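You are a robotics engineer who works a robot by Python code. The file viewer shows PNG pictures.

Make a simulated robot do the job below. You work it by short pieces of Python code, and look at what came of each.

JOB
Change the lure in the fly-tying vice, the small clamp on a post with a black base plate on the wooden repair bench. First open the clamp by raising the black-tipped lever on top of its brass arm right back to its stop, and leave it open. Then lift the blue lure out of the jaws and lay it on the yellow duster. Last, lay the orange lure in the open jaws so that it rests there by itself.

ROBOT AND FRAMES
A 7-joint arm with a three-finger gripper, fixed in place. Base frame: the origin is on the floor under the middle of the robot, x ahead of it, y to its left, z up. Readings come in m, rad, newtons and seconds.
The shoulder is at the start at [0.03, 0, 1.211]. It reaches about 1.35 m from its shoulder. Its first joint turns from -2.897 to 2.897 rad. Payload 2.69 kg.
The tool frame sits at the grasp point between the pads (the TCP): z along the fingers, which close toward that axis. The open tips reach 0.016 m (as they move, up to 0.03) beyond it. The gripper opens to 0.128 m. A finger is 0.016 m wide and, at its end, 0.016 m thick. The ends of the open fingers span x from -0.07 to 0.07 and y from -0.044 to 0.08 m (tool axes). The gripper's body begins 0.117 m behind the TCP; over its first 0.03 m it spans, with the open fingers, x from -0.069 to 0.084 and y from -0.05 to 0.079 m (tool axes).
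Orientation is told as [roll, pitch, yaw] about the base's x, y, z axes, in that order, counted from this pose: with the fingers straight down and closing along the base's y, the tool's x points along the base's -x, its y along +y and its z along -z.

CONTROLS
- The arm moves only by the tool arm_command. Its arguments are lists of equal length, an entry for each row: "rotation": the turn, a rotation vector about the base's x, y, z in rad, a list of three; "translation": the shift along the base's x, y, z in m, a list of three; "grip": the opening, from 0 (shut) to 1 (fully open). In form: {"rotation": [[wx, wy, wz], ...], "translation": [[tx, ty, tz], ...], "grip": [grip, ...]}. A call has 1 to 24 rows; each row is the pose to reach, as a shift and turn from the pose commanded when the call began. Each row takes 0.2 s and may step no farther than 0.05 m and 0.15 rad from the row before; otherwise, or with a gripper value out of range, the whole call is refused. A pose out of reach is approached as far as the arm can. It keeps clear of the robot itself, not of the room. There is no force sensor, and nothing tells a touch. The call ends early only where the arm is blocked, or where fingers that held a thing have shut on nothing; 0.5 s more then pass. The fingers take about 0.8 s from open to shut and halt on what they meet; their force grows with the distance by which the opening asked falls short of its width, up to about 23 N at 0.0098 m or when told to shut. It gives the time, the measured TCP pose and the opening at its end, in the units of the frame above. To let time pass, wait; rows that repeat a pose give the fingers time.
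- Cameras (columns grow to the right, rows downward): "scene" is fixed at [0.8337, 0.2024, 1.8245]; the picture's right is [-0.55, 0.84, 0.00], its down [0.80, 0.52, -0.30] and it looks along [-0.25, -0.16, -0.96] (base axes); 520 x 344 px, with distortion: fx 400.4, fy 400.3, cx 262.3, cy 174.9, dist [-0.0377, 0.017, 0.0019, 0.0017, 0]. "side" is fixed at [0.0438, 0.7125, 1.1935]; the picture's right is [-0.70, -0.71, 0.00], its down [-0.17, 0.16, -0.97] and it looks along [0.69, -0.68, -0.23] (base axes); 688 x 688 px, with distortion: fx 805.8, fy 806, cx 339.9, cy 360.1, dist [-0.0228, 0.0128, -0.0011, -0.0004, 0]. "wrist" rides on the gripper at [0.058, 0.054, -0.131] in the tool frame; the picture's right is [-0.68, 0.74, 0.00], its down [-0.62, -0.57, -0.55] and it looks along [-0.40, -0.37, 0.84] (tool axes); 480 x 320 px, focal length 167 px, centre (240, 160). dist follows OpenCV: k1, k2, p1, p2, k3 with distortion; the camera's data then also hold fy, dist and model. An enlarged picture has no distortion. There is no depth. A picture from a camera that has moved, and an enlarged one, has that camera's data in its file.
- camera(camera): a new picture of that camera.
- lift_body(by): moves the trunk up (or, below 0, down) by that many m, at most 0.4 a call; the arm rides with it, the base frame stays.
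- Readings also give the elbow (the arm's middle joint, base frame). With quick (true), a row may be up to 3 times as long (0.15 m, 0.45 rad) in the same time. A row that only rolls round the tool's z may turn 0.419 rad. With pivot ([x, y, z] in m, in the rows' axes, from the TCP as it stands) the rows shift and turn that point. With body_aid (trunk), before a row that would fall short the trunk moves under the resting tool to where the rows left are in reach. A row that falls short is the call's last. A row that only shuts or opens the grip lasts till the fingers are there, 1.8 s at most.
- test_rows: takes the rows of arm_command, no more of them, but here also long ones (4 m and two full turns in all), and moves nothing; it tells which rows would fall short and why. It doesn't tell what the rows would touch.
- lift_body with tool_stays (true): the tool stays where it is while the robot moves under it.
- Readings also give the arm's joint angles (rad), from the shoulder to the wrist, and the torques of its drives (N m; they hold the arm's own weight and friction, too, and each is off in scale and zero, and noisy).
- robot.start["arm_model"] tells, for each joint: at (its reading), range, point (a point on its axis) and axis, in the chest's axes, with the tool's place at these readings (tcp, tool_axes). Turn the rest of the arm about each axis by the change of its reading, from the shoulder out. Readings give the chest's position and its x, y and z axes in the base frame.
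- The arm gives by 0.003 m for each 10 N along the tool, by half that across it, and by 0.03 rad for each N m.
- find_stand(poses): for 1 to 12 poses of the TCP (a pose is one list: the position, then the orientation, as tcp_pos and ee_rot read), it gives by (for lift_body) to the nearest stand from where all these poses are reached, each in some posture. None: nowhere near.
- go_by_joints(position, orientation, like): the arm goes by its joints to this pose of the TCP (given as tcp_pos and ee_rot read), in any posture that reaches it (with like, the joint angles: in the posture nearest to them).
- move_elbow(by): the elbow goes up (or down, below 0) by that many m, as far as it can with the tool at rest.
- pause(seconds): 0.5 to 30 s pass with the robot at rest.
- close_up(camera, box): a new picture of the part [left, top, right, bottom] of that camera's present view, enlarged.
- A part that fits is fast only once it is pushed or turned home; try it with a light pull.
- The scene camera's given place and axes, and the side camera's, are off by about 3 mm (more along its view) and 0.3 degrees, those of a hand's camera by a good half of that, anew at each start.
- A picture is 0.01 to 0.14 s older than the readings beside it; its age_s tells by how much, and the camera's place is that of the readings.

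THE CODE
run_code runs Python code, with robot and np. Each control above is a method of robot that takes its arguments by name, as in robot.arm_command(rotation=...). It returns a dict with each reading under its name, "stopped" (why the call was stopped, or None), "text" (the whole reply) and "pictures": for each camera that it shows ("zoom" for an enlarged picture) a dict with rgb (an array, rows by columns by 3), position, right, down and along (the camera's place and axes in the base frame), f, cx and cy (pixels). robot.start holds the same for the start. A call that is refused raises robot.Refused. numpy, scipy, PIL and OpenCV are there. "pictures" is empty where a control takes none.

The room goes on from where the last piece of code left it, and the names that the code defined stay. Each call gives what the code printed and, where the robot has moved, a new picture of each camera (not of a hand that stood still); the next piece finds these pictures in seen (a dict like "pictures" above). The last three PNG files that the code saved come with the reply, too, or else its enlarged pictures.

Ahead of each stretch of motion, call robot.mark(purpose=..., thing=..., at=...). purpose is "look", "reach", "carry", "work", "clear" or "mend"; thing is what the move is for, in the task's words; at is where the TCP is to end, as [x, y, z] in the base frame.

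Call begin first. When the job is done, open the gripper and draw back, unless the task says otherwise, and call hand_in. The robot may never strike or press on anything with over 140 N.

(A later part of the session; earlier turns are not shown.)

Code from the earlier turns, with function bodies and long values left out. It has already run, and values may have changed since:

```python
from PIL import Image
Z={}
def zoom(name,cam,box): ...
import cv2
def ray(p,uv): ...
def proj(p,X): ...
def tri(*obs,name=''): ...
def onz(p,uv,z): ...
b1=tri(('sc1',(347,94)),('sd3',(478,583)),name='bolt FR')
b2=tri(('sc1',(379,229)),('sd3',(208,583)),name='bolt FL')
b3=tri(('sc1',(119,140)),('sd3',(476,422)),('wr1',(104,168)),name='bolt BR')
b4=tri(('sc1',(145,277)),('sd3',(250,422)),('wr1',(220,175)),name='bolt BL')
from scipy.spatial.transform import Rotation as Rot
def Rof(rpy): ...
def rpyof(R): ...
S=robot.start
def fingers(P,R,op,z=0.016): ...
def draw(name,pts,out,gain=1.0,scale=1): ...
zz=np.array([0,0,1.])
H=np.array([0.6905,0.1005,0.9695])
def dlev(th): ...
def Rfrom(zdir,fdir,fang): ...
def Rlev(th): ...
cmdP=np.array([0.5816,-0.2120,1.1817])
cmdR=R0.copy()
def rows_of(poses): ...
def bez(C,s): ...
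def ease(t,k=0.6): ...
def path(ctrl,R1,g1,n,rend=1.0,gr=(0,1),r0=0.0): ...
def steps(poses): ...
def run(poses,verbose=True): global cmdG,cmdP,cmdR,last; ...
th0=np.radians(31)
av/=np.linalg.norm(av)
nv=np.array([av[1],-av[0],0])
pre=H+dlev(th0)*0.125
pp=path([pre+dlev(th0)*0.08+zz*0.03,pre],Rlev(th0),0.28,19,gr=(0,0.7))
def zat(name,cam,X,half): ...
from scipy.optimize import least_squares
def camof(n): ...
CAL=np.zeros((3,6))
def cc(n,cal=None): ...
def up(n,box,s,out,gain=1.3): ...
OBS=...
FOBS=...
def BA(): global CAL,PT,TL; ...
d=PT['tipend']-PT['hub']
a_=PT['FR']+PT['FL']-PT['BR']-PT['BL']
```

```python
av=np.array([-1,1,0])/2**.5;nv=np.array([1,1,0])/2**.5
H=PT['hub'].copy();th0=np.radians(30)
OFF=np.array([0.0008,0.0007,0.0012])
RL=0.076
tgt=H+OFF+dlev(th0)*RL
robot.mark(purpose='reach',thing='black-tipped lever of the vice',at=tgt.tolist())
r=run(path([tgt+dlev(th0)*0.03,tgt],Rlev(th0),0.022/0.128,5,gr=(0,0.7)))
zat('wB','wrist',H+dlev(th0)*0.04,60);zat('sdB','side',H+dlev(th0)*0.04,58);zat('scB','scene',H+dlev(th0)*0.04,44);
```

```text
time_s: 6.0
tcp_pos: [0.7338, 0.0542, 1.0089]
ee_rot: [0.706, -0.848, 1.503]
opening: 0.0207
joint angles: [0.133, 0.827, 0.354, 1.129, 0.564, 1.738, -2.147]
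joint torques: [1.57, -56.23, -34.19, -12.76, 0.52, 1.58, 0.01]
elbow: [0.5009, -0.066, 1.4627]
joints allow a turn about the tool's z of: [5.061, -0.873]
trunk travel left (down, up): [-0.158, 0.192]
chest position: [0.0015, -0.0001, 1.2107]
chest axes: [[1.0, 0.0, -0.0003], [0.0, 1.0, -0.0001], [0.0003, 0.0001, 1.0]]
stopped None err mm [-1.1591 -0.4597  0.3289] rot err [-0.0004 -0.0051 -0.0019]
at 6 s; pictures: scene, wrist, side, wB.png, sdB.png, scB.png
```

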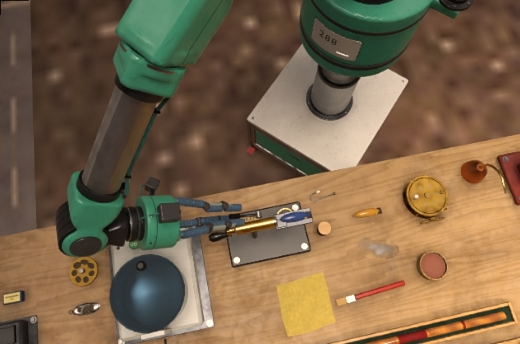

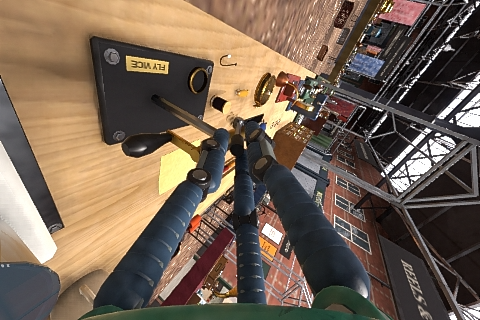

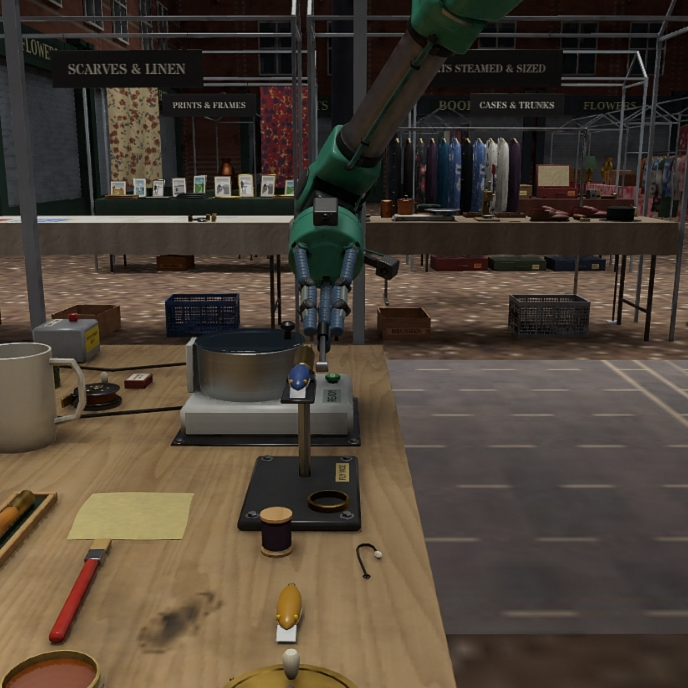

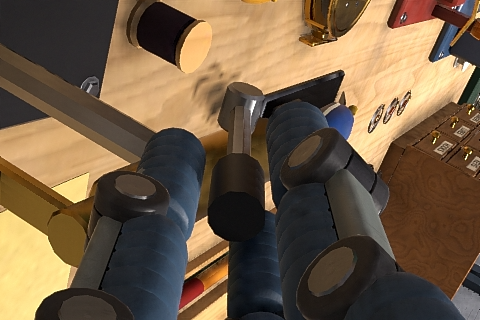

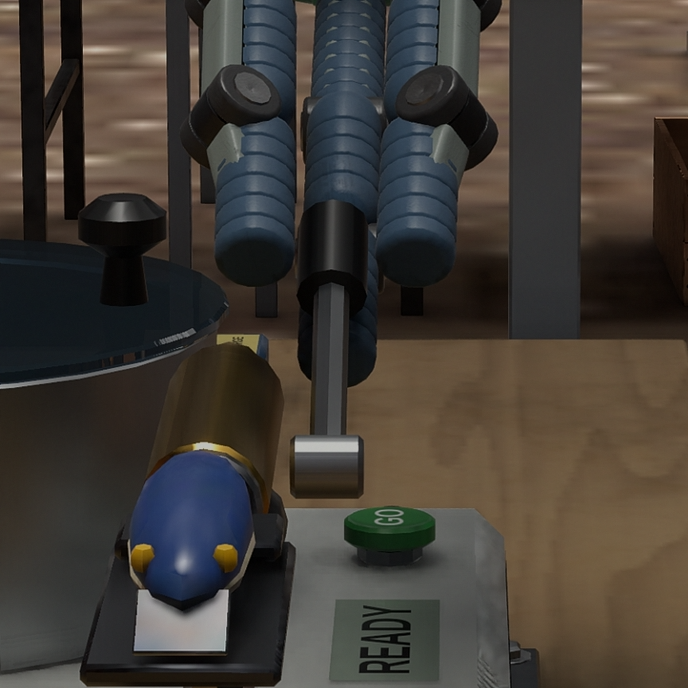

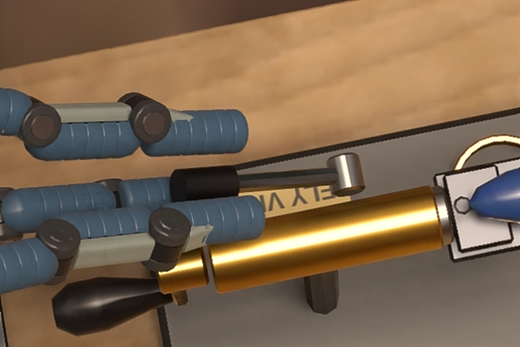

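```python
AM=S['arm_model']
def fk(q):
    Rm=np.eye(3);t=np.zeros(3);pts=[];axs=[]
    for i in range(7):
        p=Rm@np.array(AM['point'][i])+t;a=Rm@np.array(AM['axis'][i]);a/=np.linalg.norm(a)
        pts.append(p);axs.append(a)
        Ri=Rot.from_rotvec(a*(q[i]-AM['at'][i])).as_matrix()
        Rm=Ri@Rm;t=Ri@(t-p)+p
    return Rm@np.array(AM['tcp'])+t,pts,axs
def lev(th,g): return (H+OFF+dlev(np.radians(th))*RL,Rlev(np.radians(th)),g)
def report(th):
    t=np.radians(th);P=np.array(last['tcp_pos']);R=Rof(last['ee_rot'])
    e=(P+R[:,2]*0.015)-(cmdP+cmdR[:,2]*0.015)
    er=Rot.from_matrix(R@cmdR.T).as_rotvec()
    print(th,'tangent err mm %.2f radial %.2f n %.2f'%(1000*e@dlev(t+np.pi/2),1000*e@dlev(t),1000*e@nv),'rot about n %.4f'%(er@nv),'op',last['opening'],last['joint torques'])
    return e@dlev(t+np.pi/2)
gL=0.009/0.128
robot.mark(purpose='work',thing='black-tipped lever of the vice',at=lev(75,0)[0].tolist())
r=run([(cmdP,cmdR,gL)]+[lev(t,gL) for t in [33,39,46,53,60,66,71,75]])
report(75)
X=H+dlev(np.radians(75))*0.03
zat('wC','wrist',X,60);zat('sdC','side',X,58);zat('scC','scene',H+av*0.03,44);
```

```text
time_s: 8.9
tcp_pos: [0.7021, 0.0875, 1.0421]
ee_rot: [0.131, -0.227, 1.82]
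opening: 0.0138
joint angles: [-0.049, 0.33, 0.482, 1.513, 0.23, 1.004, -1.927]
joint torques: [1.89, -45.07, -33.92, -15.17, -0.58, 1.58, 0.06]
elbow: [0.3509, 0.0153, 1.6301]
joints allow a turn about the tool's z of: [4.887, -1.047]
trunk travel left (down, up): [-0.158, 0.192]
chest position: [0.0016, 0.0, 1.2106]
chest axes: [[1.0, 0.0001, -0.0004], [-0.0001, 1.0, -0.0002], [0.0004, 0.0002, 1.0]]
stopped None err mm [-0.2277  0.209  -1.8814] rot err [ 0.0014 -0.0018  0.0021]
75 tangent err mm -0.19 radial -1.90 n 0.01 rot about n -0.0003 op 0.0138 [1.89, -45.07, -33.92, -15.17, -0.58, 1.58, 0.06]
at 9 s; pictures: scene, wrist, side, wC.png, sdC.png, scC.png
```

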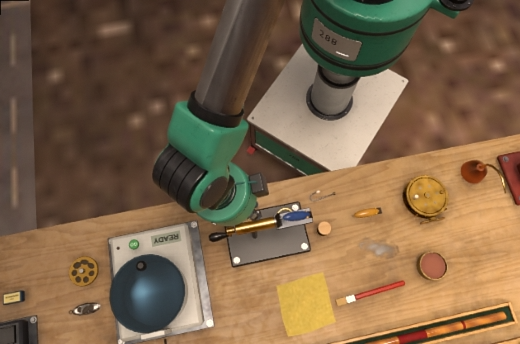

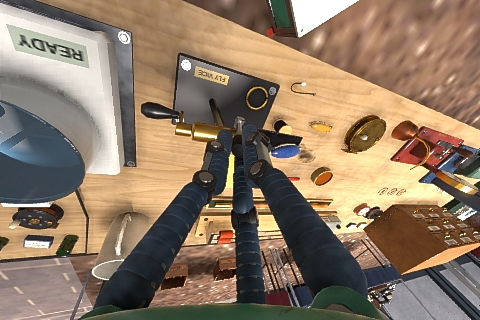

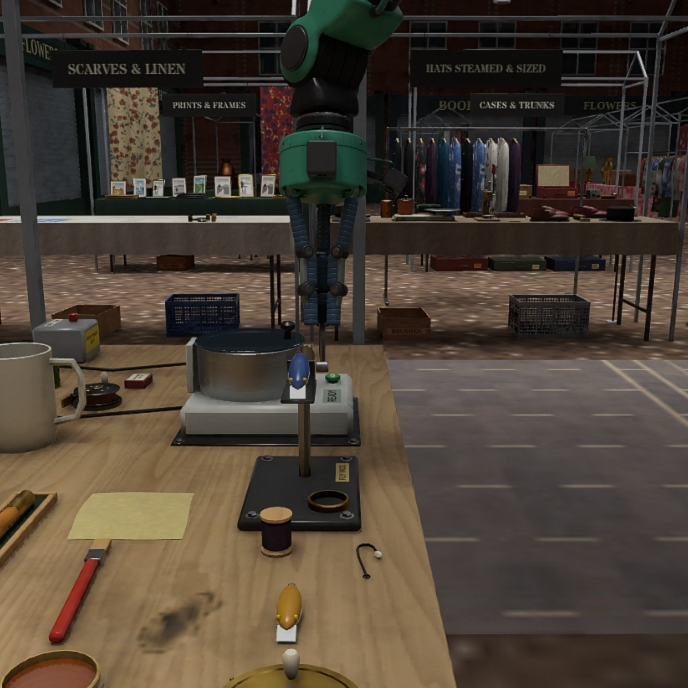

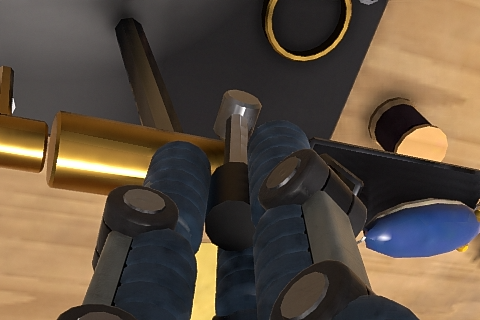

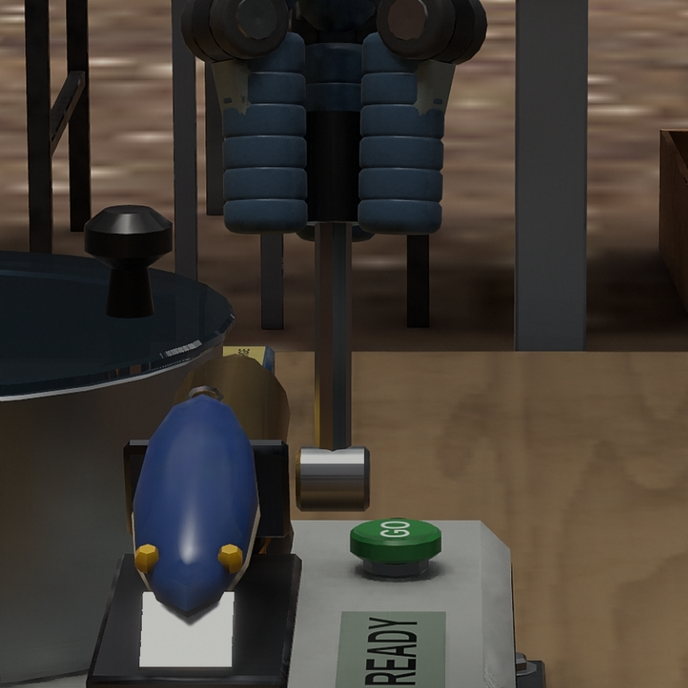

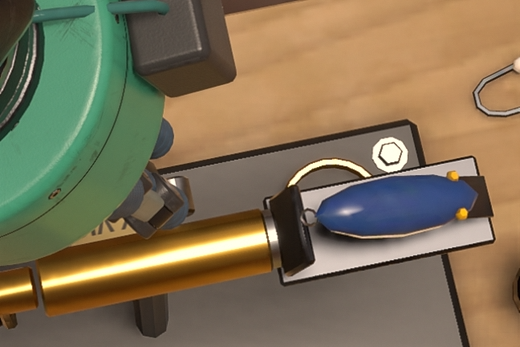

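```python
Lc=H+av*0.075+nv*0.021
zat('wC2','wrist',Lc,40);zat('sdC2','side',Lc,58);zat('scC2','scene',Lc,44)
up('wC2',(0,0,480,320),2,'a.png',1.8);up('scC2',(60,50,460,300),2.5,'b.png',1.2);up('sdC2',(150,100,550,500),2,'c.png',1.8)
```

```text
at 9 s; pictures: a.png, b.png, c.png
```

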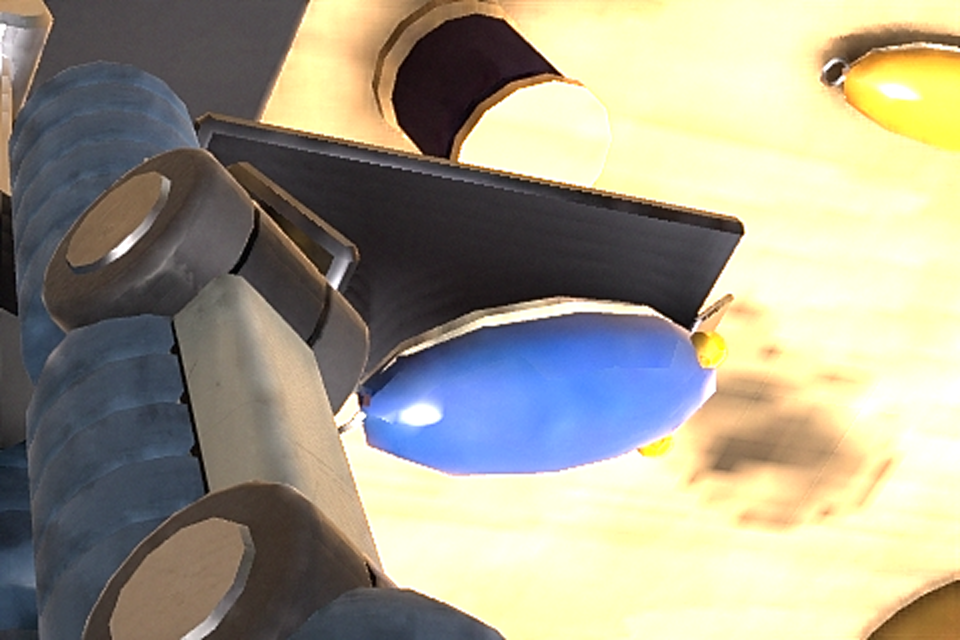

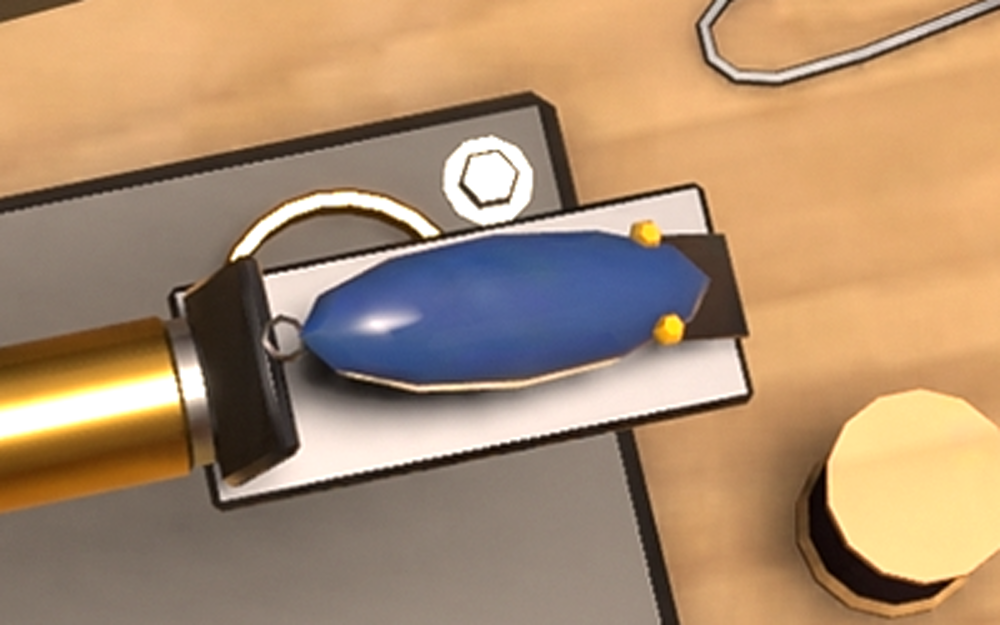

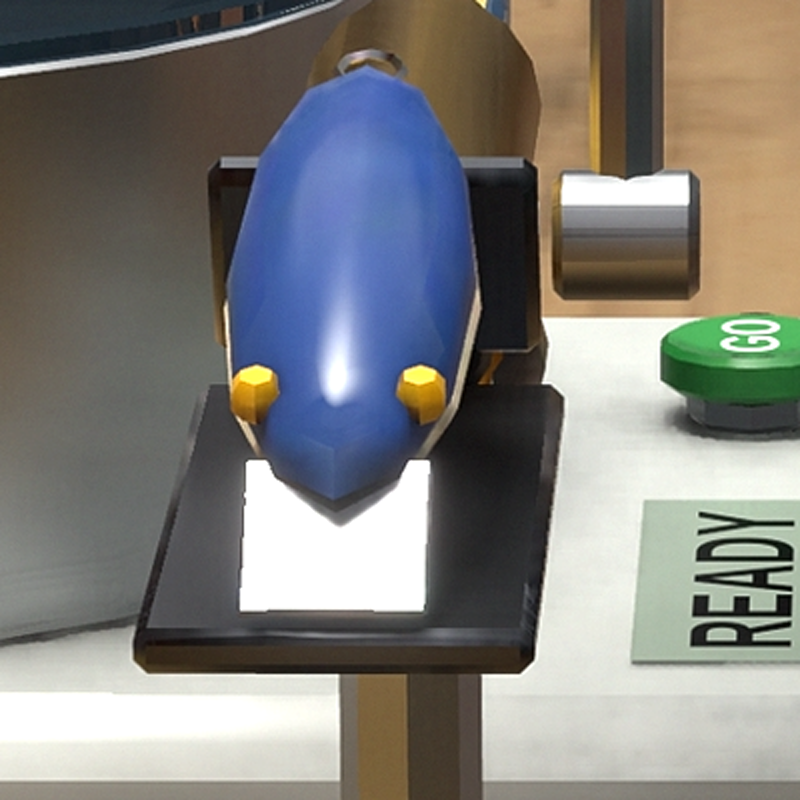

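```python
def T(name,*obs):
    X=tri(*[(cc(n),uv) for n,uv in obs],name=name);print('    a,n,z mm from hub',loc(X));return X
def loc(X): return np.round(1000*np.array([(X-H)@av,(X-H)@nv,(X-H)[2]]),1)
def W(a,n,z): return H+(a*av+n*nv+z*zz)/1000
s_=lambda x,y:('scC2',(60+x/2.5,50+y/2.5));d_=lambda x,y:('sdC2',(150+x/2,100+y/2));w_=lambda x,y:('wC2',(x/2,y/2))
T('eyeR',s_(646,233),d_(421,392),w_(708,348));T('eyeL',s_(669,329),d_(256,392),w_(656,441))
T('ring',s_(284,338),d_(370,66));T('lipR',s_(724,234),d_(425,610),w_(731,297));T('lipL',s_(748,336),d_(240,610))
T('flapR',s_(258,259),d_(534,162),w_(357,255));T('flapL',s_(299,446),d_(211,162))
T('plateR',s_(699,185),d_(530,640),w_(742,232));T('plateL',s_(750,398),d_(134,640))
T('plate backR',s_(171,291),d_(562,390),w_(200,124));T('plate backL',s_(220,504),d_(200,390))
print('--- initial')
T('eyeR',('sc2',(323,129)),('sd1',(372,440)));T('ring',('sc2',(171,179)),('sd1',(352,365)));T('lipR',('sc2',(364,125)),('sd1',(375,532)))
print('--- orange')
T('eyeR',('sc4',(298,138)),('sd2',(394,400)));T('eyeL',('sc4',(307,171)),('sd2',(289,400)))
T('lipR',('sc4',(331,134)),('sd2',(394,545)));T('lipL',('sc4',(341,169)),('sd2',(276,545)));T('ring',('sc4',(165,184)),('sd2',(369,208)),w_(836,71));
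```

```text
eyeR [0.6268 0.1821 0.9809] res mm [np.float64(0.5), np.float64(0.5), np.float64(0.5)]
    a,n,z mm from hub [100.7  14.7  11.6]
eyeL [0.6368 0.1923 0.981 ] res mm [np.float64(0.6), np.float64(0.4), np.float64(0.7)]
    a,n,z mm from hub [100.8  29.   11.6]
ring [0.672  0.1472 0.9959] res mm [np.float64(0.2), np.float64(0.2)]
    a,n,z mm from hub [44.1 22.  26.5]
lipR [0.6168 0.1914 0.9657] res mm [np.float64(0.5), np.float64(0.4), np.float64(0.5)]
    a,n,z mm from hub [114.3  14.2  -3.7]
lipL [0.628  0.202  0.9651] res mm [np.float64(0.2), np.float64(0.2)]
    a,n,z mm from hub [113.9  29.6  -4.3]
flapR [0.6623 0.1368 0.9868] res mm [np.float64(0.3), np.float64(0.4), np.float64(0.1)]
    a,n,z mm from hub [43.6  7.8 17.5]
flapL [0.6824 0.157  0.9868] res mm [np.float64(0.4), np.float64(0.4)]
    a,n,z mm from hub [43.7 36.3 17.5]
plateR [0.6118 0.1844 0.9628] res mm [np.float64(0.5), np.float64(0.5), np.float64(0.8)]
    a,n,z mm from hub [112.9   5.7  -6.6]
plateL [0.6352 0.2072 0.9621] res mm [np.float64(0.4), np.float64(0.4)]
    a,n,z mm from hub [112.5  38.4  -7.3]
plate backR [0.6689 0.1271 0.9626] res mm [np.float64(0.2), np.float64(0.4), np.float64(0.6)]
    a,n,z mm from hub [32.1  5.6 -6.8]
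plate backL [0.6916 0.1507 0.9625] res mm [np.float64(0.5), np.float64(0.5)]
    a,n,z mm from hub [32.7 38.3 -6.9]
--- initial
eyeR [0.6297 0.1793 0.9776] res mm [np.float64(0.3), np.float64(0.3)]
    a,n,z mm from hub [96.7 14.8  8.2]
ring [0.6751 0.1433 0.9766] res mm [np.float64(0.2), np.float64(0.2)]
    a,n,z mm from hub [39.1 21.4  7.3]
lipR [0.6171 0.1905 0.9655] res mm [np.float64(0.1), np.float64(0.1)]
    a,n,z mm from hub [113.5  13.8  -3.9]
--- orange
eyeR [0.4877 0.3202 0.8325] res mm [np.float64(0.4), np.float64(0.4)]
    a,n,z mm from hub [ 296.7   14.  -136.9]
eyeL [0.4981 0.3303 0.8323] res mm [np.float64(0.4), np.float64(0.4)]
    a,n,z mm from hub [ 296.5   28.5 -137.1]
lipR [0.4745 0.3324 0.8217] res mm [np.float64(0.2), np.float64(0.2)]
    a,n,z mm from hub [ 314.7   13.2 -147.7]
lipL [0.4857 0.3434 0.8216] res mm [np.float64(0.4), np.float64(0.4)]
    a,n,z mm from hub [ 314.6   29.  -147.8]
ring [0.5346 0.2838 0.8292] res mm [np.float64(1.1), np.float64(0.6), np.float64(1.1)]
    a,n,z mm from hub [ 237.8   21.4 -140.1]
at 9 s; pictures: none, as the robot has not moved
```

```python
robot.mark(purpose='work',thing='black-tipped lever of the vice',at=lev(90,0)[0].tolist())
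TH=75
def hubangle(th):
    return None
while TH<90:
    TH+=5
    run([lev(TH-2.5,gL),lev(TH,gL)],False);e=report(TH)
    if e<-0.0015 or last['opening']>0.0150 or last['stopped']: break
print(last['stopped'])
X=H+dlev(np.radians(TH))*0.03
zat('wD','wrist',X,60);zat('sdD','side',H+zz*0.02,58);zat('scD','scene',H+av*0.05,44);
```

```text
80 tangent err mm 0.10 radial -1.45 n -1.07 rot about n 0.0007 op 0.0138 [1.95, -43.38, -31.87, -13.67, -0.75, 1.04, 0.09]
85 tangent err mm 0.26 radial -2.52 n -0.13 rot about n -0.0049 op 0.0138 [0.77, -39.49, -31.73, -14.65, 0.01, -0.08, -0.05]
90 tangent err mm 0.16 radial -1.87 n -1.31 rot about n -0.0042 op 0.0138 [1.06, -37.41, -30.98, -14.01, -0.46, 0.01, 0.08]
None
at 11 s; pictures: scene, wrist, side, wD.png, sdD.png, scD.png
```

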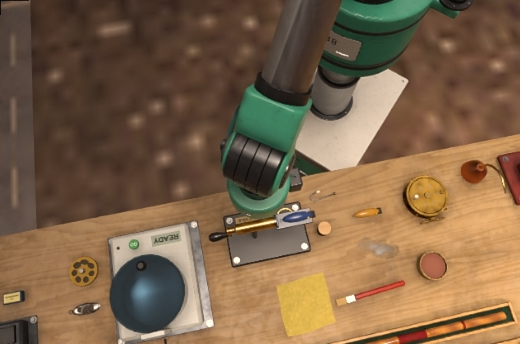

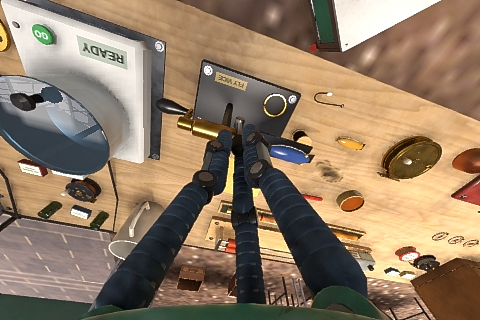

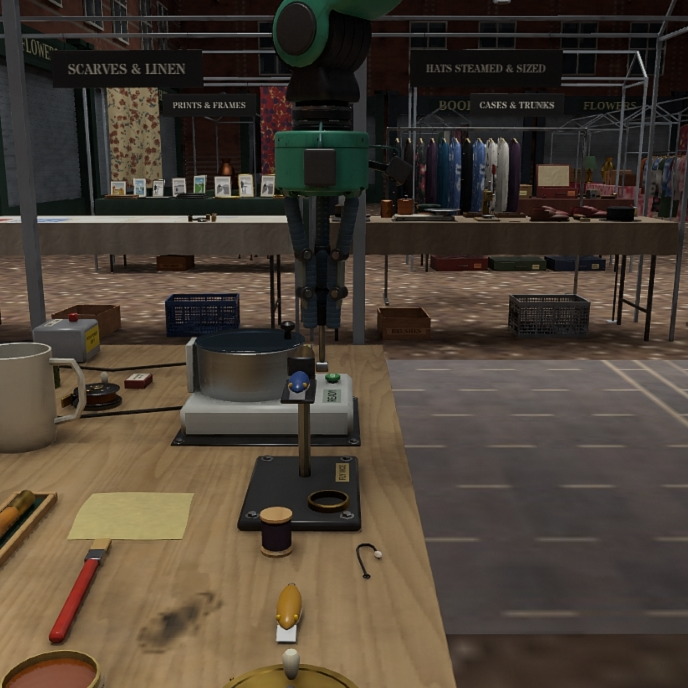

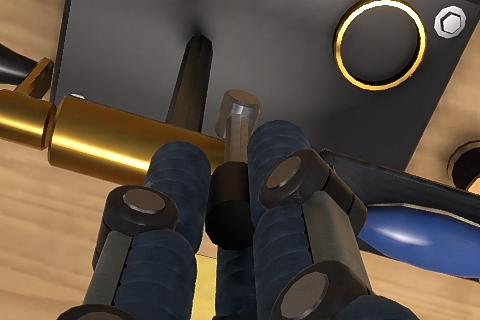

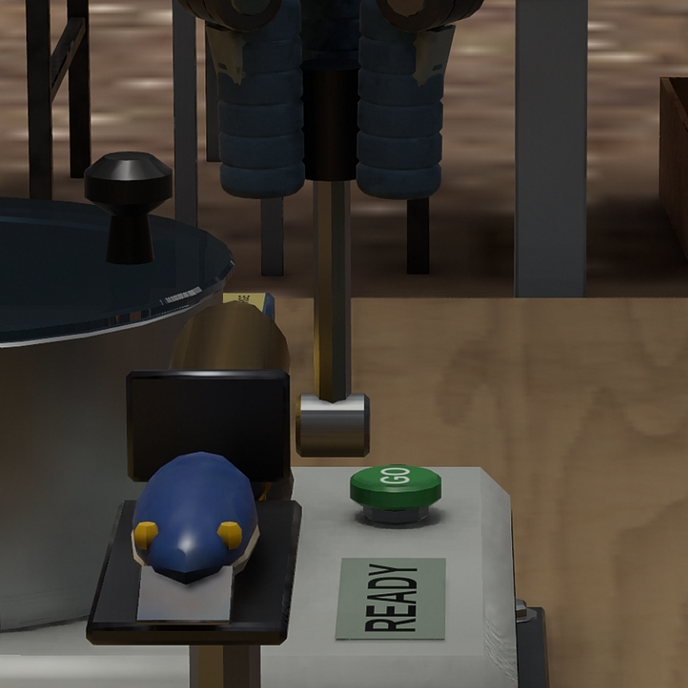

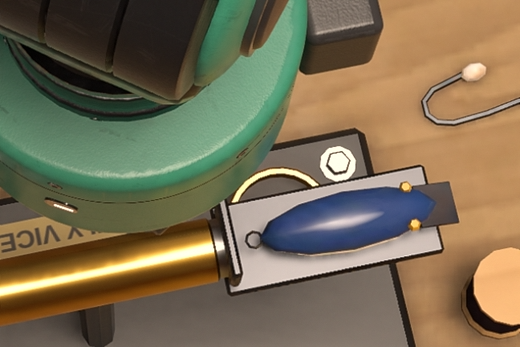

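```python
robot.mark(purpose='work',thing='black-tipped lever of the vice',at=lev(105,0)[0].tolist())
while TH<106:
    TH+=4
    run([lev(TH,gL)],False);e=report(TH)
    er=Rot.from_matrix(Rof(last['ee_rot'])@cmdR.T).as_rotvec()@nv
    if e<-0.0012 or abs(er)>0.012 or last['opening']>0.0143 or last['stopped']: break
print(last['stopped'])
X=H+dlev(np.radians(TH))*0.03
zat('wE','wrist',X,60);zat('sdE','side',H+zz*0.02,58);
```

```text
94 tangent err mm -3.04 radial -1.50 n -0.34 rot about n -0.0029 op 0.0148 [-4.81, -35.21, -27.08, -9.74, 1.86, 2.48, -0.04]
None
at 12 s; pictures: scene, wrist, side, wE.png, sdE.png
```

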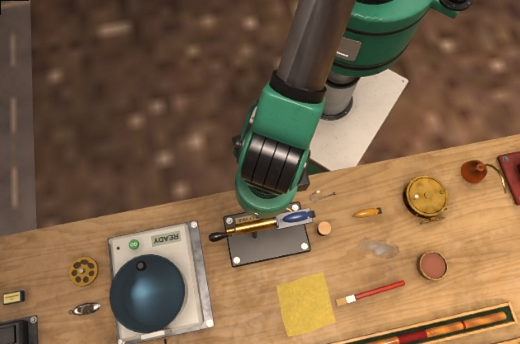

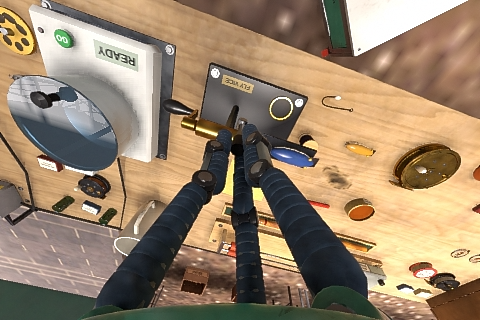

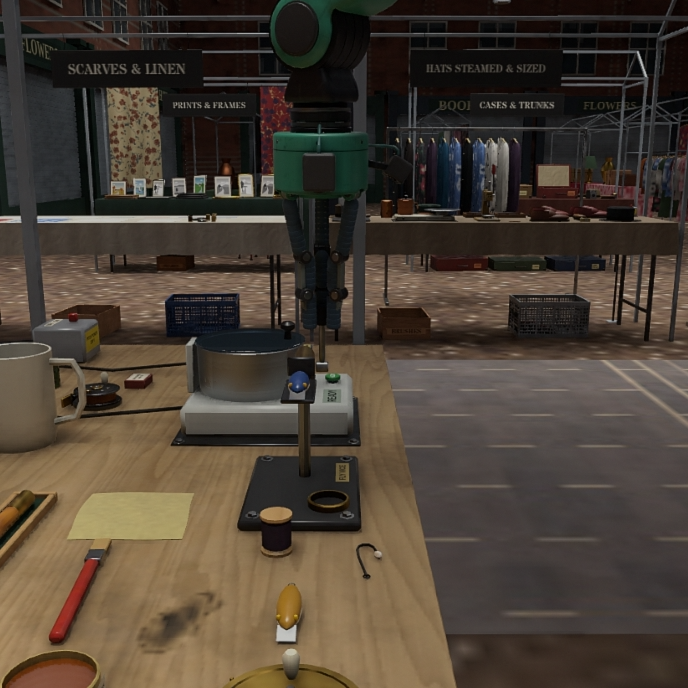

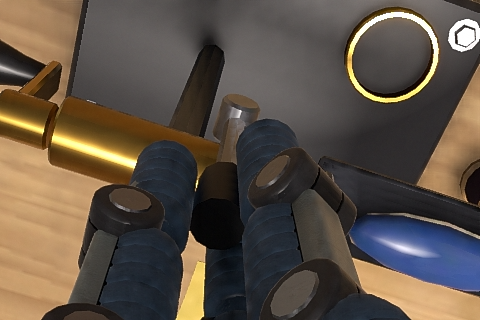

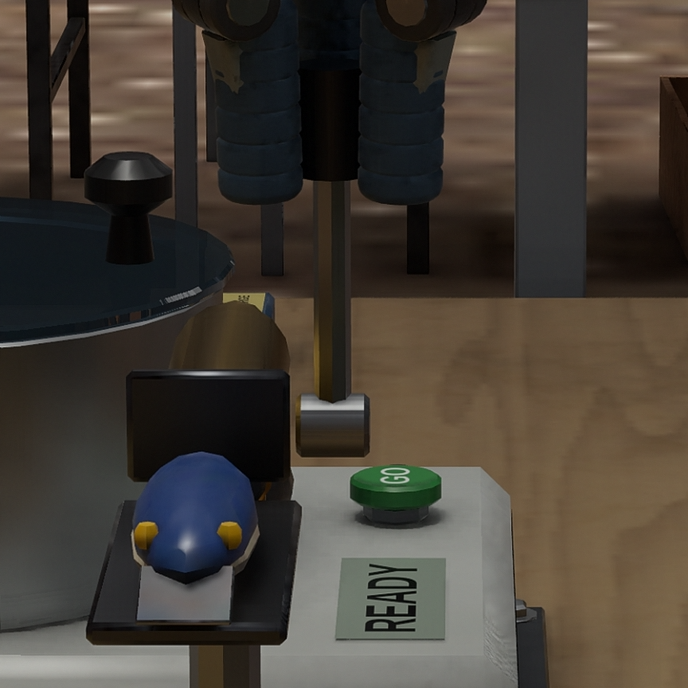

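```python
Lc=W(78,22,3)
zat('wE2','wrist',Lc,40);zat('scE2','scene',Lc,44)
T('eyeR',('scD',(405,187)),('sdD',(229,533)));T('eyeL',('scD',(414,226)),('sdD',(146,533)))
T('lipR',('scD',(450,182)),('sdD',(230,619)));T('lipL',('scD',(459,222)),('sdD',(137,619)))
for nm,uv in [('ring',(254,239)),('tail',(262,238)),('nose',(436,205)),('sideR',(343,189)),('sideL',(354,251))]:
    print(nm,loc(onz(cc('scD'),uv,H[2]+0.003)))
for nm,uv in [('ring',(165,184)),('tail',(171,183)),('nose',(324,152)),('sideR',(241,141)),('sideL',(252,194))]:
    print('or',nm,loc(onz(cc('sc4'),uv,H[2]-0.140)))
for a_,b_ in [((277,285),(193,493)),((323,273),(183,539)),((335,322),(68,539)),((287,336),(92,493))]: T('duster',('scene0',a_),('side0',b_))
zat('sdDu','side',np.array([0.785,0.295,0.82]),80);
```

```text
eyeR [0.6259 0.1833 0.9759] res mm [np.float64(0.3), np.float64(0.3)]
    a,n,z mm from hub [102.2  14.9   6.5]
eyeL [0.6362 0.1934 0.9757] res mm [np.float64(0.0), np.float64(0.0)]
    a,n,z mm from hub [102.   29.3   6.3]
lipR [0.6125 0.1957 0.966 ] res mm [np.float64(0.0), np.float64(0.0)]
    a,n,z mm from hub [120.5  14.2  -3.4]
lipL [0.6236 0.2064 0.9659] res mm [np.float64(0.2), np.float64(0.2)]
    a,n,z mm from hub [120.2  29.6  -3.5]
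ring [44.3 21.8  3. ]
tail [47.3 22.   3. ]
nose [112.3  22.7   3. ]
sideR [80.3 10.1  3. ]
sideL [79.  33.3  3. ]
or ring [ 236.7   21.1 -140. ]
or tail [ 239.3   21.2 -140. ]
or nose [ 306.9   21.2 -140. ]
or sideR [ 273.5    9.5 -140. ]
or sideL [ 271.7   32.6 -140. ]
duster [0.7826 0.216  0.821 ] res mm [np.float64(1.2), np.float64(1.2)]
    a,n,z mm from hub [  14.5  148.8 -148.4]
duster [0.6952 0.2922 0.8193] res mm [np.float64(1.4), np.float64(1.4)]
    a,n,z mm from hub [ 130.2  140.9 -150. ]
duster [0.7773 0.3752 0.8189] res mm [np.float64(0.2), np.float64(0.2)]
    a,n,z mm from hub [ 130.8  257.7 -150.5]
duster [0.8668 0.2985 0.8196] res mm [np.float64(1.5), np.float64(1.5)]
    a,n,z mm from hub [  13.3  266.7 -149.8]
at 12 s; pictures: wE2.png, scE2.png, sdDu.png
```

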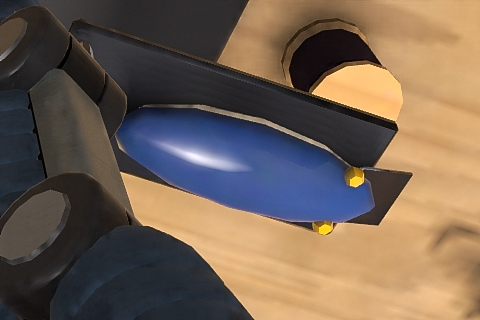

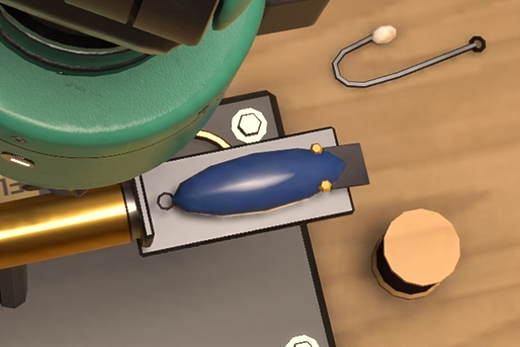

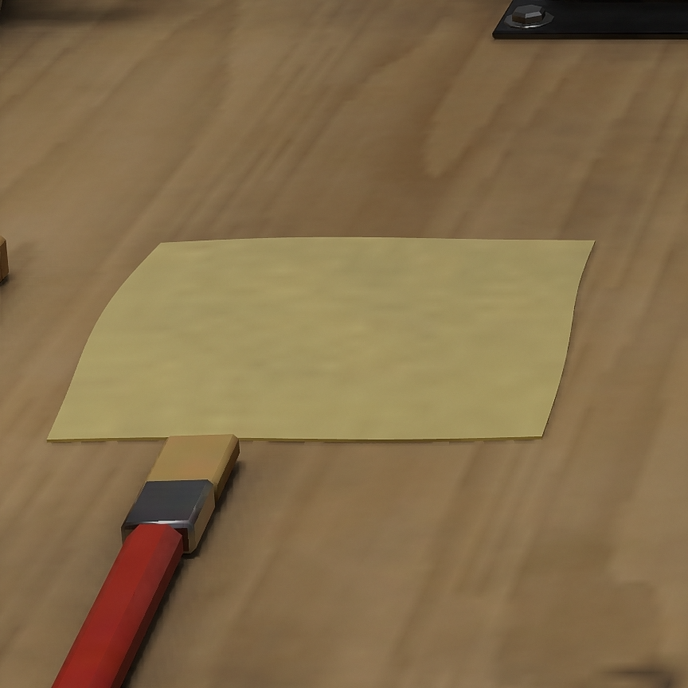

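```python
RG=Rfrom(-zz,nv,210)
OFF=np.array([0.0006,0.0006,0.0008])
g_open=0.050/0.128
upP=W(2,0,110)+OFF
robot.mark(purpose='clear',thing='black-tipped lever of the vice',at=upP.tolist())
run([(cmdP,cmdR,0.040/0.128),(W(3.5,0,90)+OFF,Rlev(np.radians(92.5)),0.046/0.128),(upP,Rlev(np.radians(91)),g_open)],False)
robot.mark(purpose='reach',thing='blue lure',at=W(80,16.7,25.5).tolist())
pp=path([W(15,3,130)+OFF,W(80,16.7,135)+OFF,W(80,16.7,100)+OFF,W(80,16.7,55)+OFF],RG,g_open,8,rend=0.85)
print(steps(pp))
for P_,R_,g_ in pp: print(loc(P_),[loc(f) for f in fingers(P_,R_,g_*0.128,0.03)][2])
run(pp)
zat('wF','wrist',Lc,50);zat('sdF','side',W(70,17,25),58);
```

```text
(np.float64(0.02020805326732938), 0.09959426792326745)
[  7.5   2.1 116.3] [-25.9   0.5  86.8]
[ 20.6   4.9 122.3] [-12.5   0.7  92.7]
[ 39.8   9.  124.4] [ 7.3  1.7 94.7]
[ 58.9  13.1 119.2] [27.4  2.6 89.5]
[ 72.2  15.9 106.1] [41.9  2.6 76.2]
[78.4 17.2 87.6] [49.2  1.8 57.7]
[79.9 17.5 69. ] [51.3  1.  39. ]
[80.  17.5 55.8] [51.4  1.  25.8]
time_s: 15.4
tcp_pos: [0.6437, 0.1712, 1.0247]
ee_rot: [0.001, 0.007, 1.312]
opening: 0.0503
joint angles: [-0.274, 0.178, 0.559, 1.684, -0.007, 0.724, -1.031]
joint torques: [-0.03, -36.26, -30.65, -13.43, -0.14, -0.32, -0.1]
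elbow: [0.2882, 0.0722, 1.6535]
joints allow a turn about the tool's z of: [4.014, -1.92]
trunk travel left (down, up): [-0.158, 0.192]
chest position: [-0.0003, -0.0006, 1.2113]
chest axes: [[1.0, 0.0001, 0.0], [-0.0001, 1.0, 0.0], [0.0, 0.0, 1.0]]
stopped None err mm [ 0.2411  1.7228 -0.4711] rot err [-0.0065  0.0028  0.003 ]
at 15 s; pictures: scene, wrist, side, wF.png, sdF.png
```

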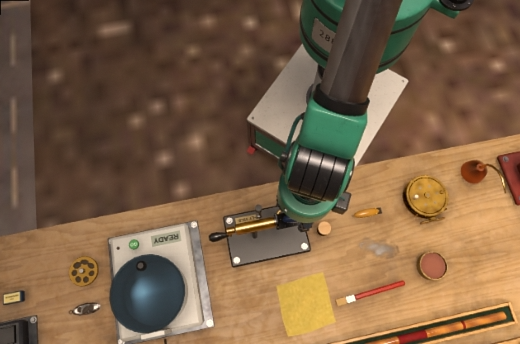

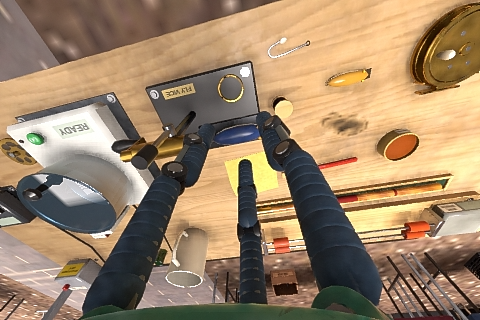

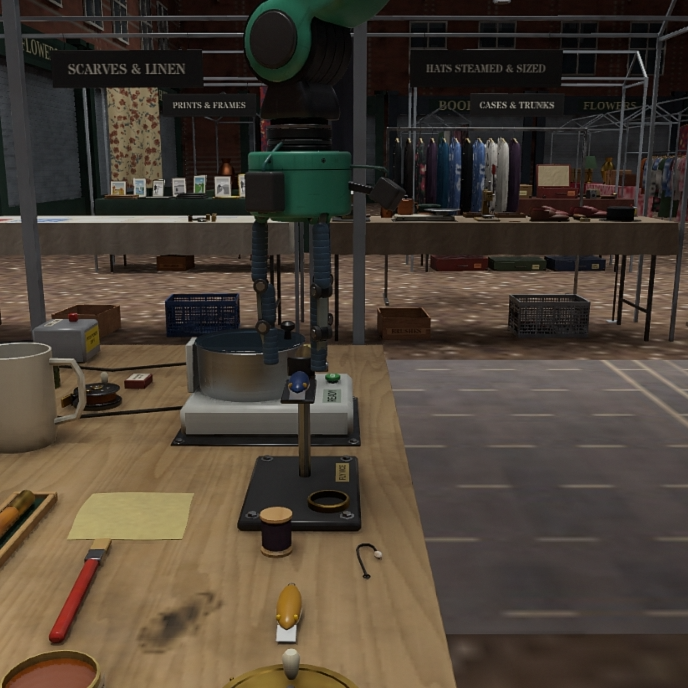

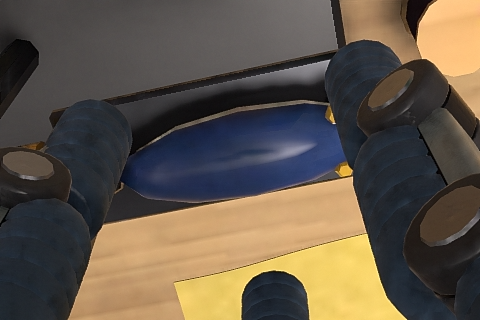

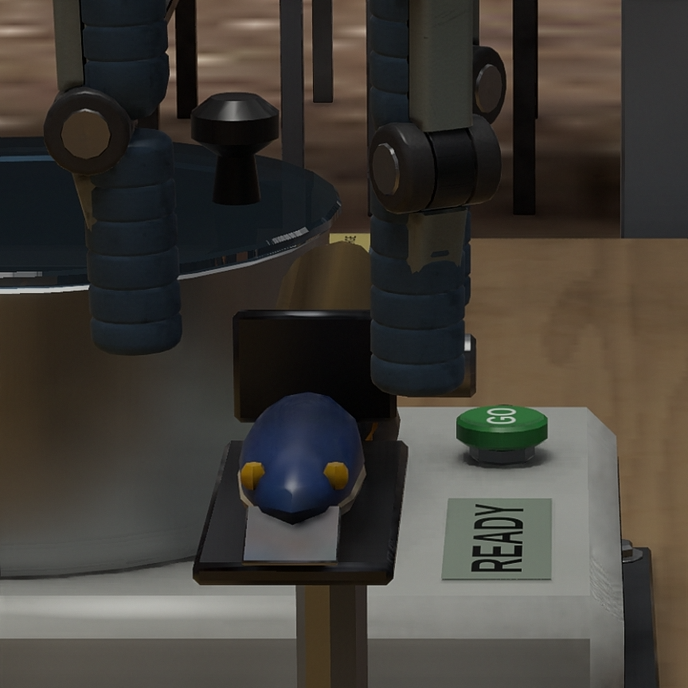

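```python
def ona(n,uv,a):
    o,d=ray(cc(n),uv);return loc(o+d*((a/1000-(o-H)@av)/(d@av)))
print('tcp',loc(np.array(last['tcp_pos'])),'cmd',loc(cmdP))
print([loc(f) for f in fingers(np.array(last['tcp_pos']),Rof(last['ee_rot']),last['opening'],0.03)])
print(ona('sdF',(137,346),81),ona('sdF',(418,387),109.6))
print('lure',ona('sdF',(239,470),80),ona('sdF',(364,470),80),'plate',ona('sdF',(300,569),112.7),ona('sdF',(300,584),112.7))
```

```text
tcp [81.  18.9 55.3] cmd [80.  17.5 55.8]
[array([109.6,   2.1,  25.4]), array([81.1, 51.9, 25.1]), array([52.2,  2.3, 25.5])]
[81.  50.5 23.4] [109.6   0.9  23.6]
lure [80.  33.1  0.9] [80.  11.3  1. ] plate [112.7  20.8  -7.4] [112.7  20.8 -10. ]
at 15 s; pictures: none, as the robot has not moved
```

```python
GB=W(79.5,17.2,28.0)
robot.mark(purpose='reach',thing='blue lure',at=GB.tolist())
gG=0.026/0.128
run(path([GB],RG,0.047/0.128,3)+[(GB,RG,gG)])
print(loc(np.array(last['tcp_pos'])))
zat('wG','wrist',Lc,50);zat('sdG','side',W(70,17,25),58);
```

```text
time_s: 17.1
tcp_pos: [0.6433, 0.1701, 0.9972]
ee_rot: [0.001, 0.007, 1.312]
opening: 0.0299
joint angles: [-0.272, 0.202, 0.578, 1.681, -0.007, 0.682, -1.033]
joint torques: [0.52, -36.78, -30.64, -14.03, -0.27, -0.23, 0.01]
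elbow: [0.3024, 0.076, 1.6459]
joints allow a turn about the tool's z of: [4.014, -1.92]
trunk travel left (down, up): [-0.158, 0.192]
chest position: [-0.0002, -0.0006, 1.2113]
chest axes: [[1.0, 0.0001, -0.0001], [-0.0001, 1.0, -0.0001], [0.0001, 0.0001, 1.0]]
stopped None err mm [-0.266   1.2228 -0.1711] rot err [-0.0065  0.0028  0.003 ]
[80.6 17.9 27.8]
at 17 s; pictures: scene, wrist, side, wG.png, sdG.png
```

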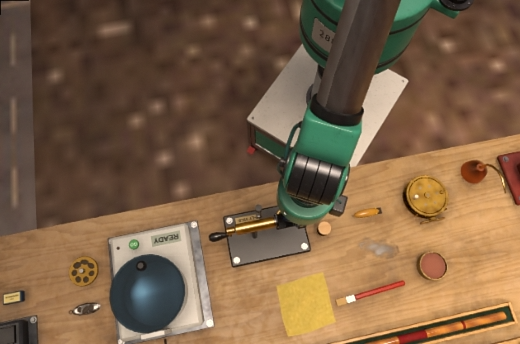

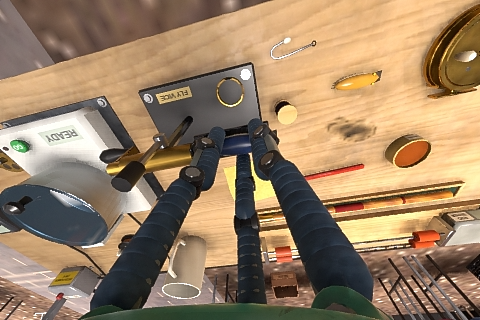

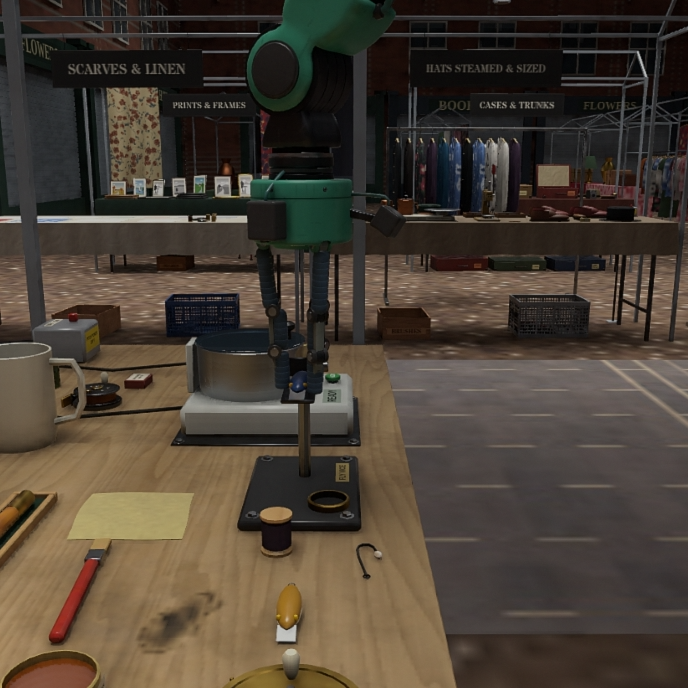

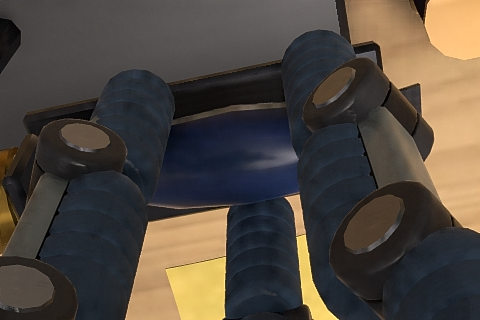

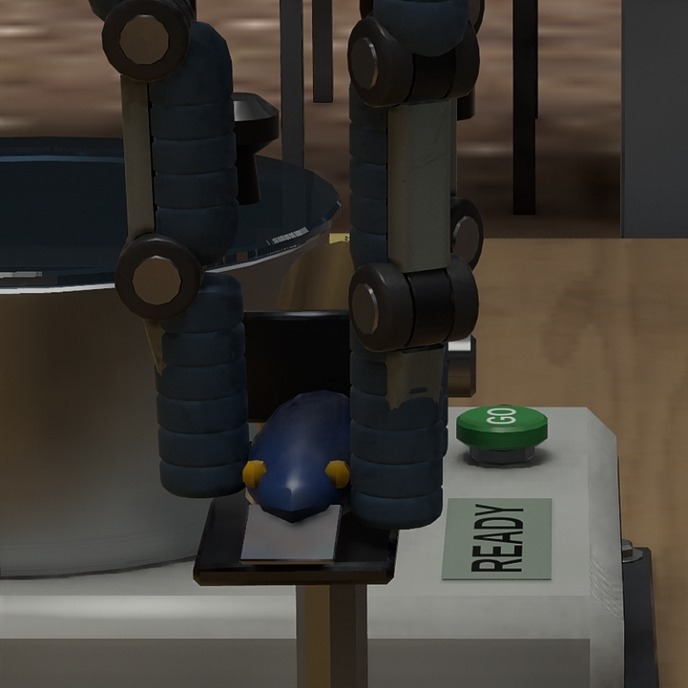

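```python
PD=W(73,198,-114.5)
robot.mark(purpose='carry',thing='blue lure',at=PD.tolist())
pp=path([W(80,17,75),W(80,17,110),W(75,198,120),W(73,198,0),W(73,198,-104)],RG,gG,16)
print(steps(pp))
print([loc(p[0]).tolist() for p in pp])
run(pp)
print(loc(np.array(last['tcp_pos'])))
zat('wH','wrist',W(73,203,-135),50);zat('sdH','side',W(73,203,-125),58);
```

```text
(np.float64(0.0317930664923036), 8.137523023693903e-17)
[[79.6, 17.2, 35.3], [79.6, 17.8, 45.0], [79.7, 20.4, 56.2], [79.6, 26.7, 67.5], [79.3, 38.6, 77.5], [78.7, 56.8, 84.3], [78.0, 80.5, 86.1], [77.1, 107.5, 81.2], [76.1, 134.5, 68.8], [75.2, 158.3, 49.1], [74.4, 176.5, 23.3], [73.8, 188.4, -6.2], [73.3, 194.7, -36.4], [73.1, 197.3, -64.3], [73.0, 197.9, -87.4], [73.0, 198.0, -104.0]]
time_s: 20.8
tcp_pos: [0.7762, 0.2933, 0.8635]
ee_rot: [-0.001, -0.001, 1.311]
opening: 0.0299
joint angles: [-0.374, 0.641, 0.518, 1.274, -0.002, 0.707, -0.935]
joint torques: [0.94, -52.18, -33.69, -14.15, -0.33, -0.26, 0.03]
elbow: [0.4375, 0.1593, 1.5009]
joints allow a turn about the tool's z of: [3.84, -1.92]
trunk travel left (down, up): [-0.158, 0.192]
chest position: [-0.0003, -0.0006, 1.2113]
chest axes: [[1.0, 0.0001, 0.0], [-0.0001, 1.0, 0.0], [0.0, 0.0, 1.0]]
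stopped None err mm [ 0.1929  1.1741 -1.8711] rot err [ 0.0007 -0.0012  0.002 ]
[  73.7  199.  -105.9]
at 21 s; pictures: scene, wrist, side, wH.png, sdH.png
```

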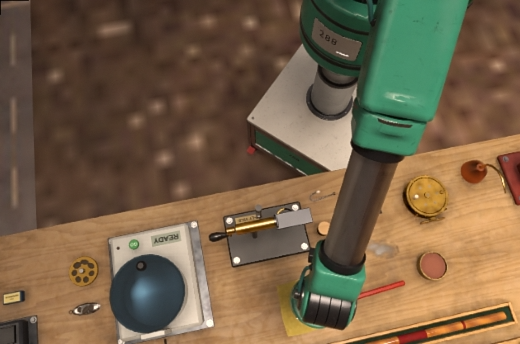

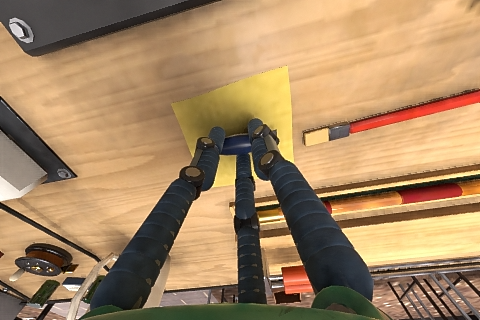

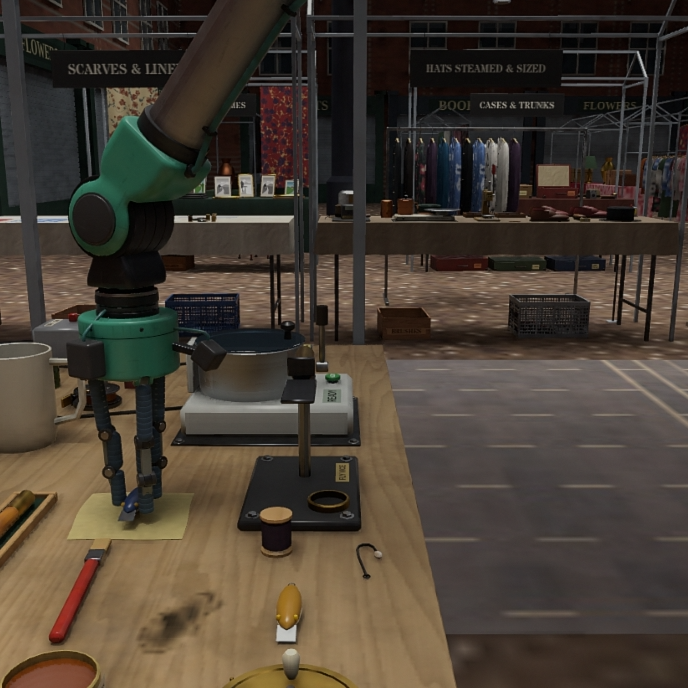

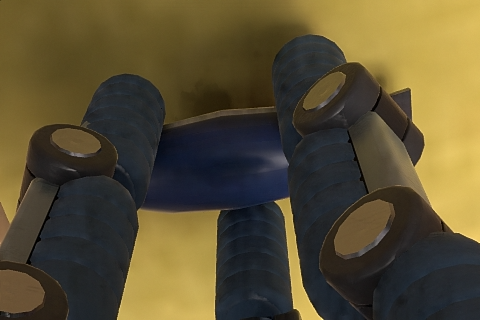

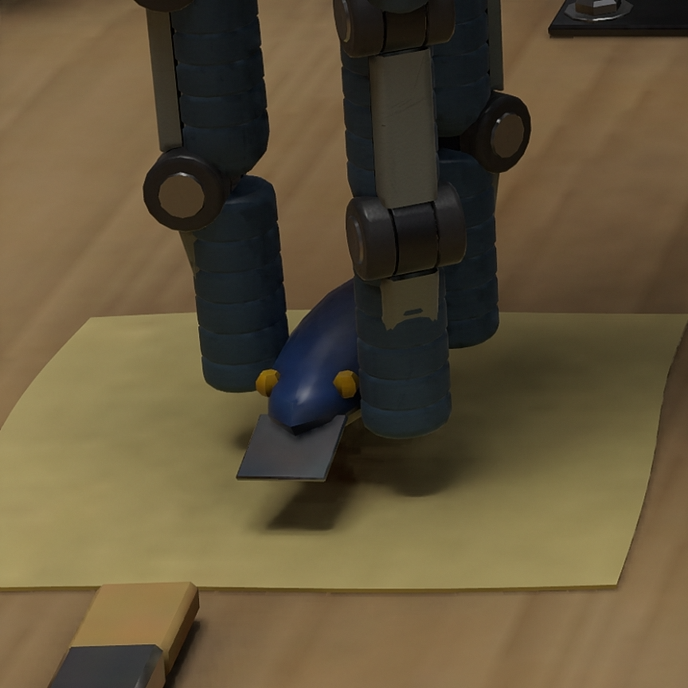

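```python
zat('wH2','wrist',W(72,160,-149),75);zat('scH','scene',W(50,17,0),44);zat('sdH2','side',W(50,17,20),58)
print(ona('sdH',(282,478),113.4))
```

```text
[ 113.4  202.1 -137.9]
at 21 s; pictures: wH2.png, scH.png, sdH2.png
```

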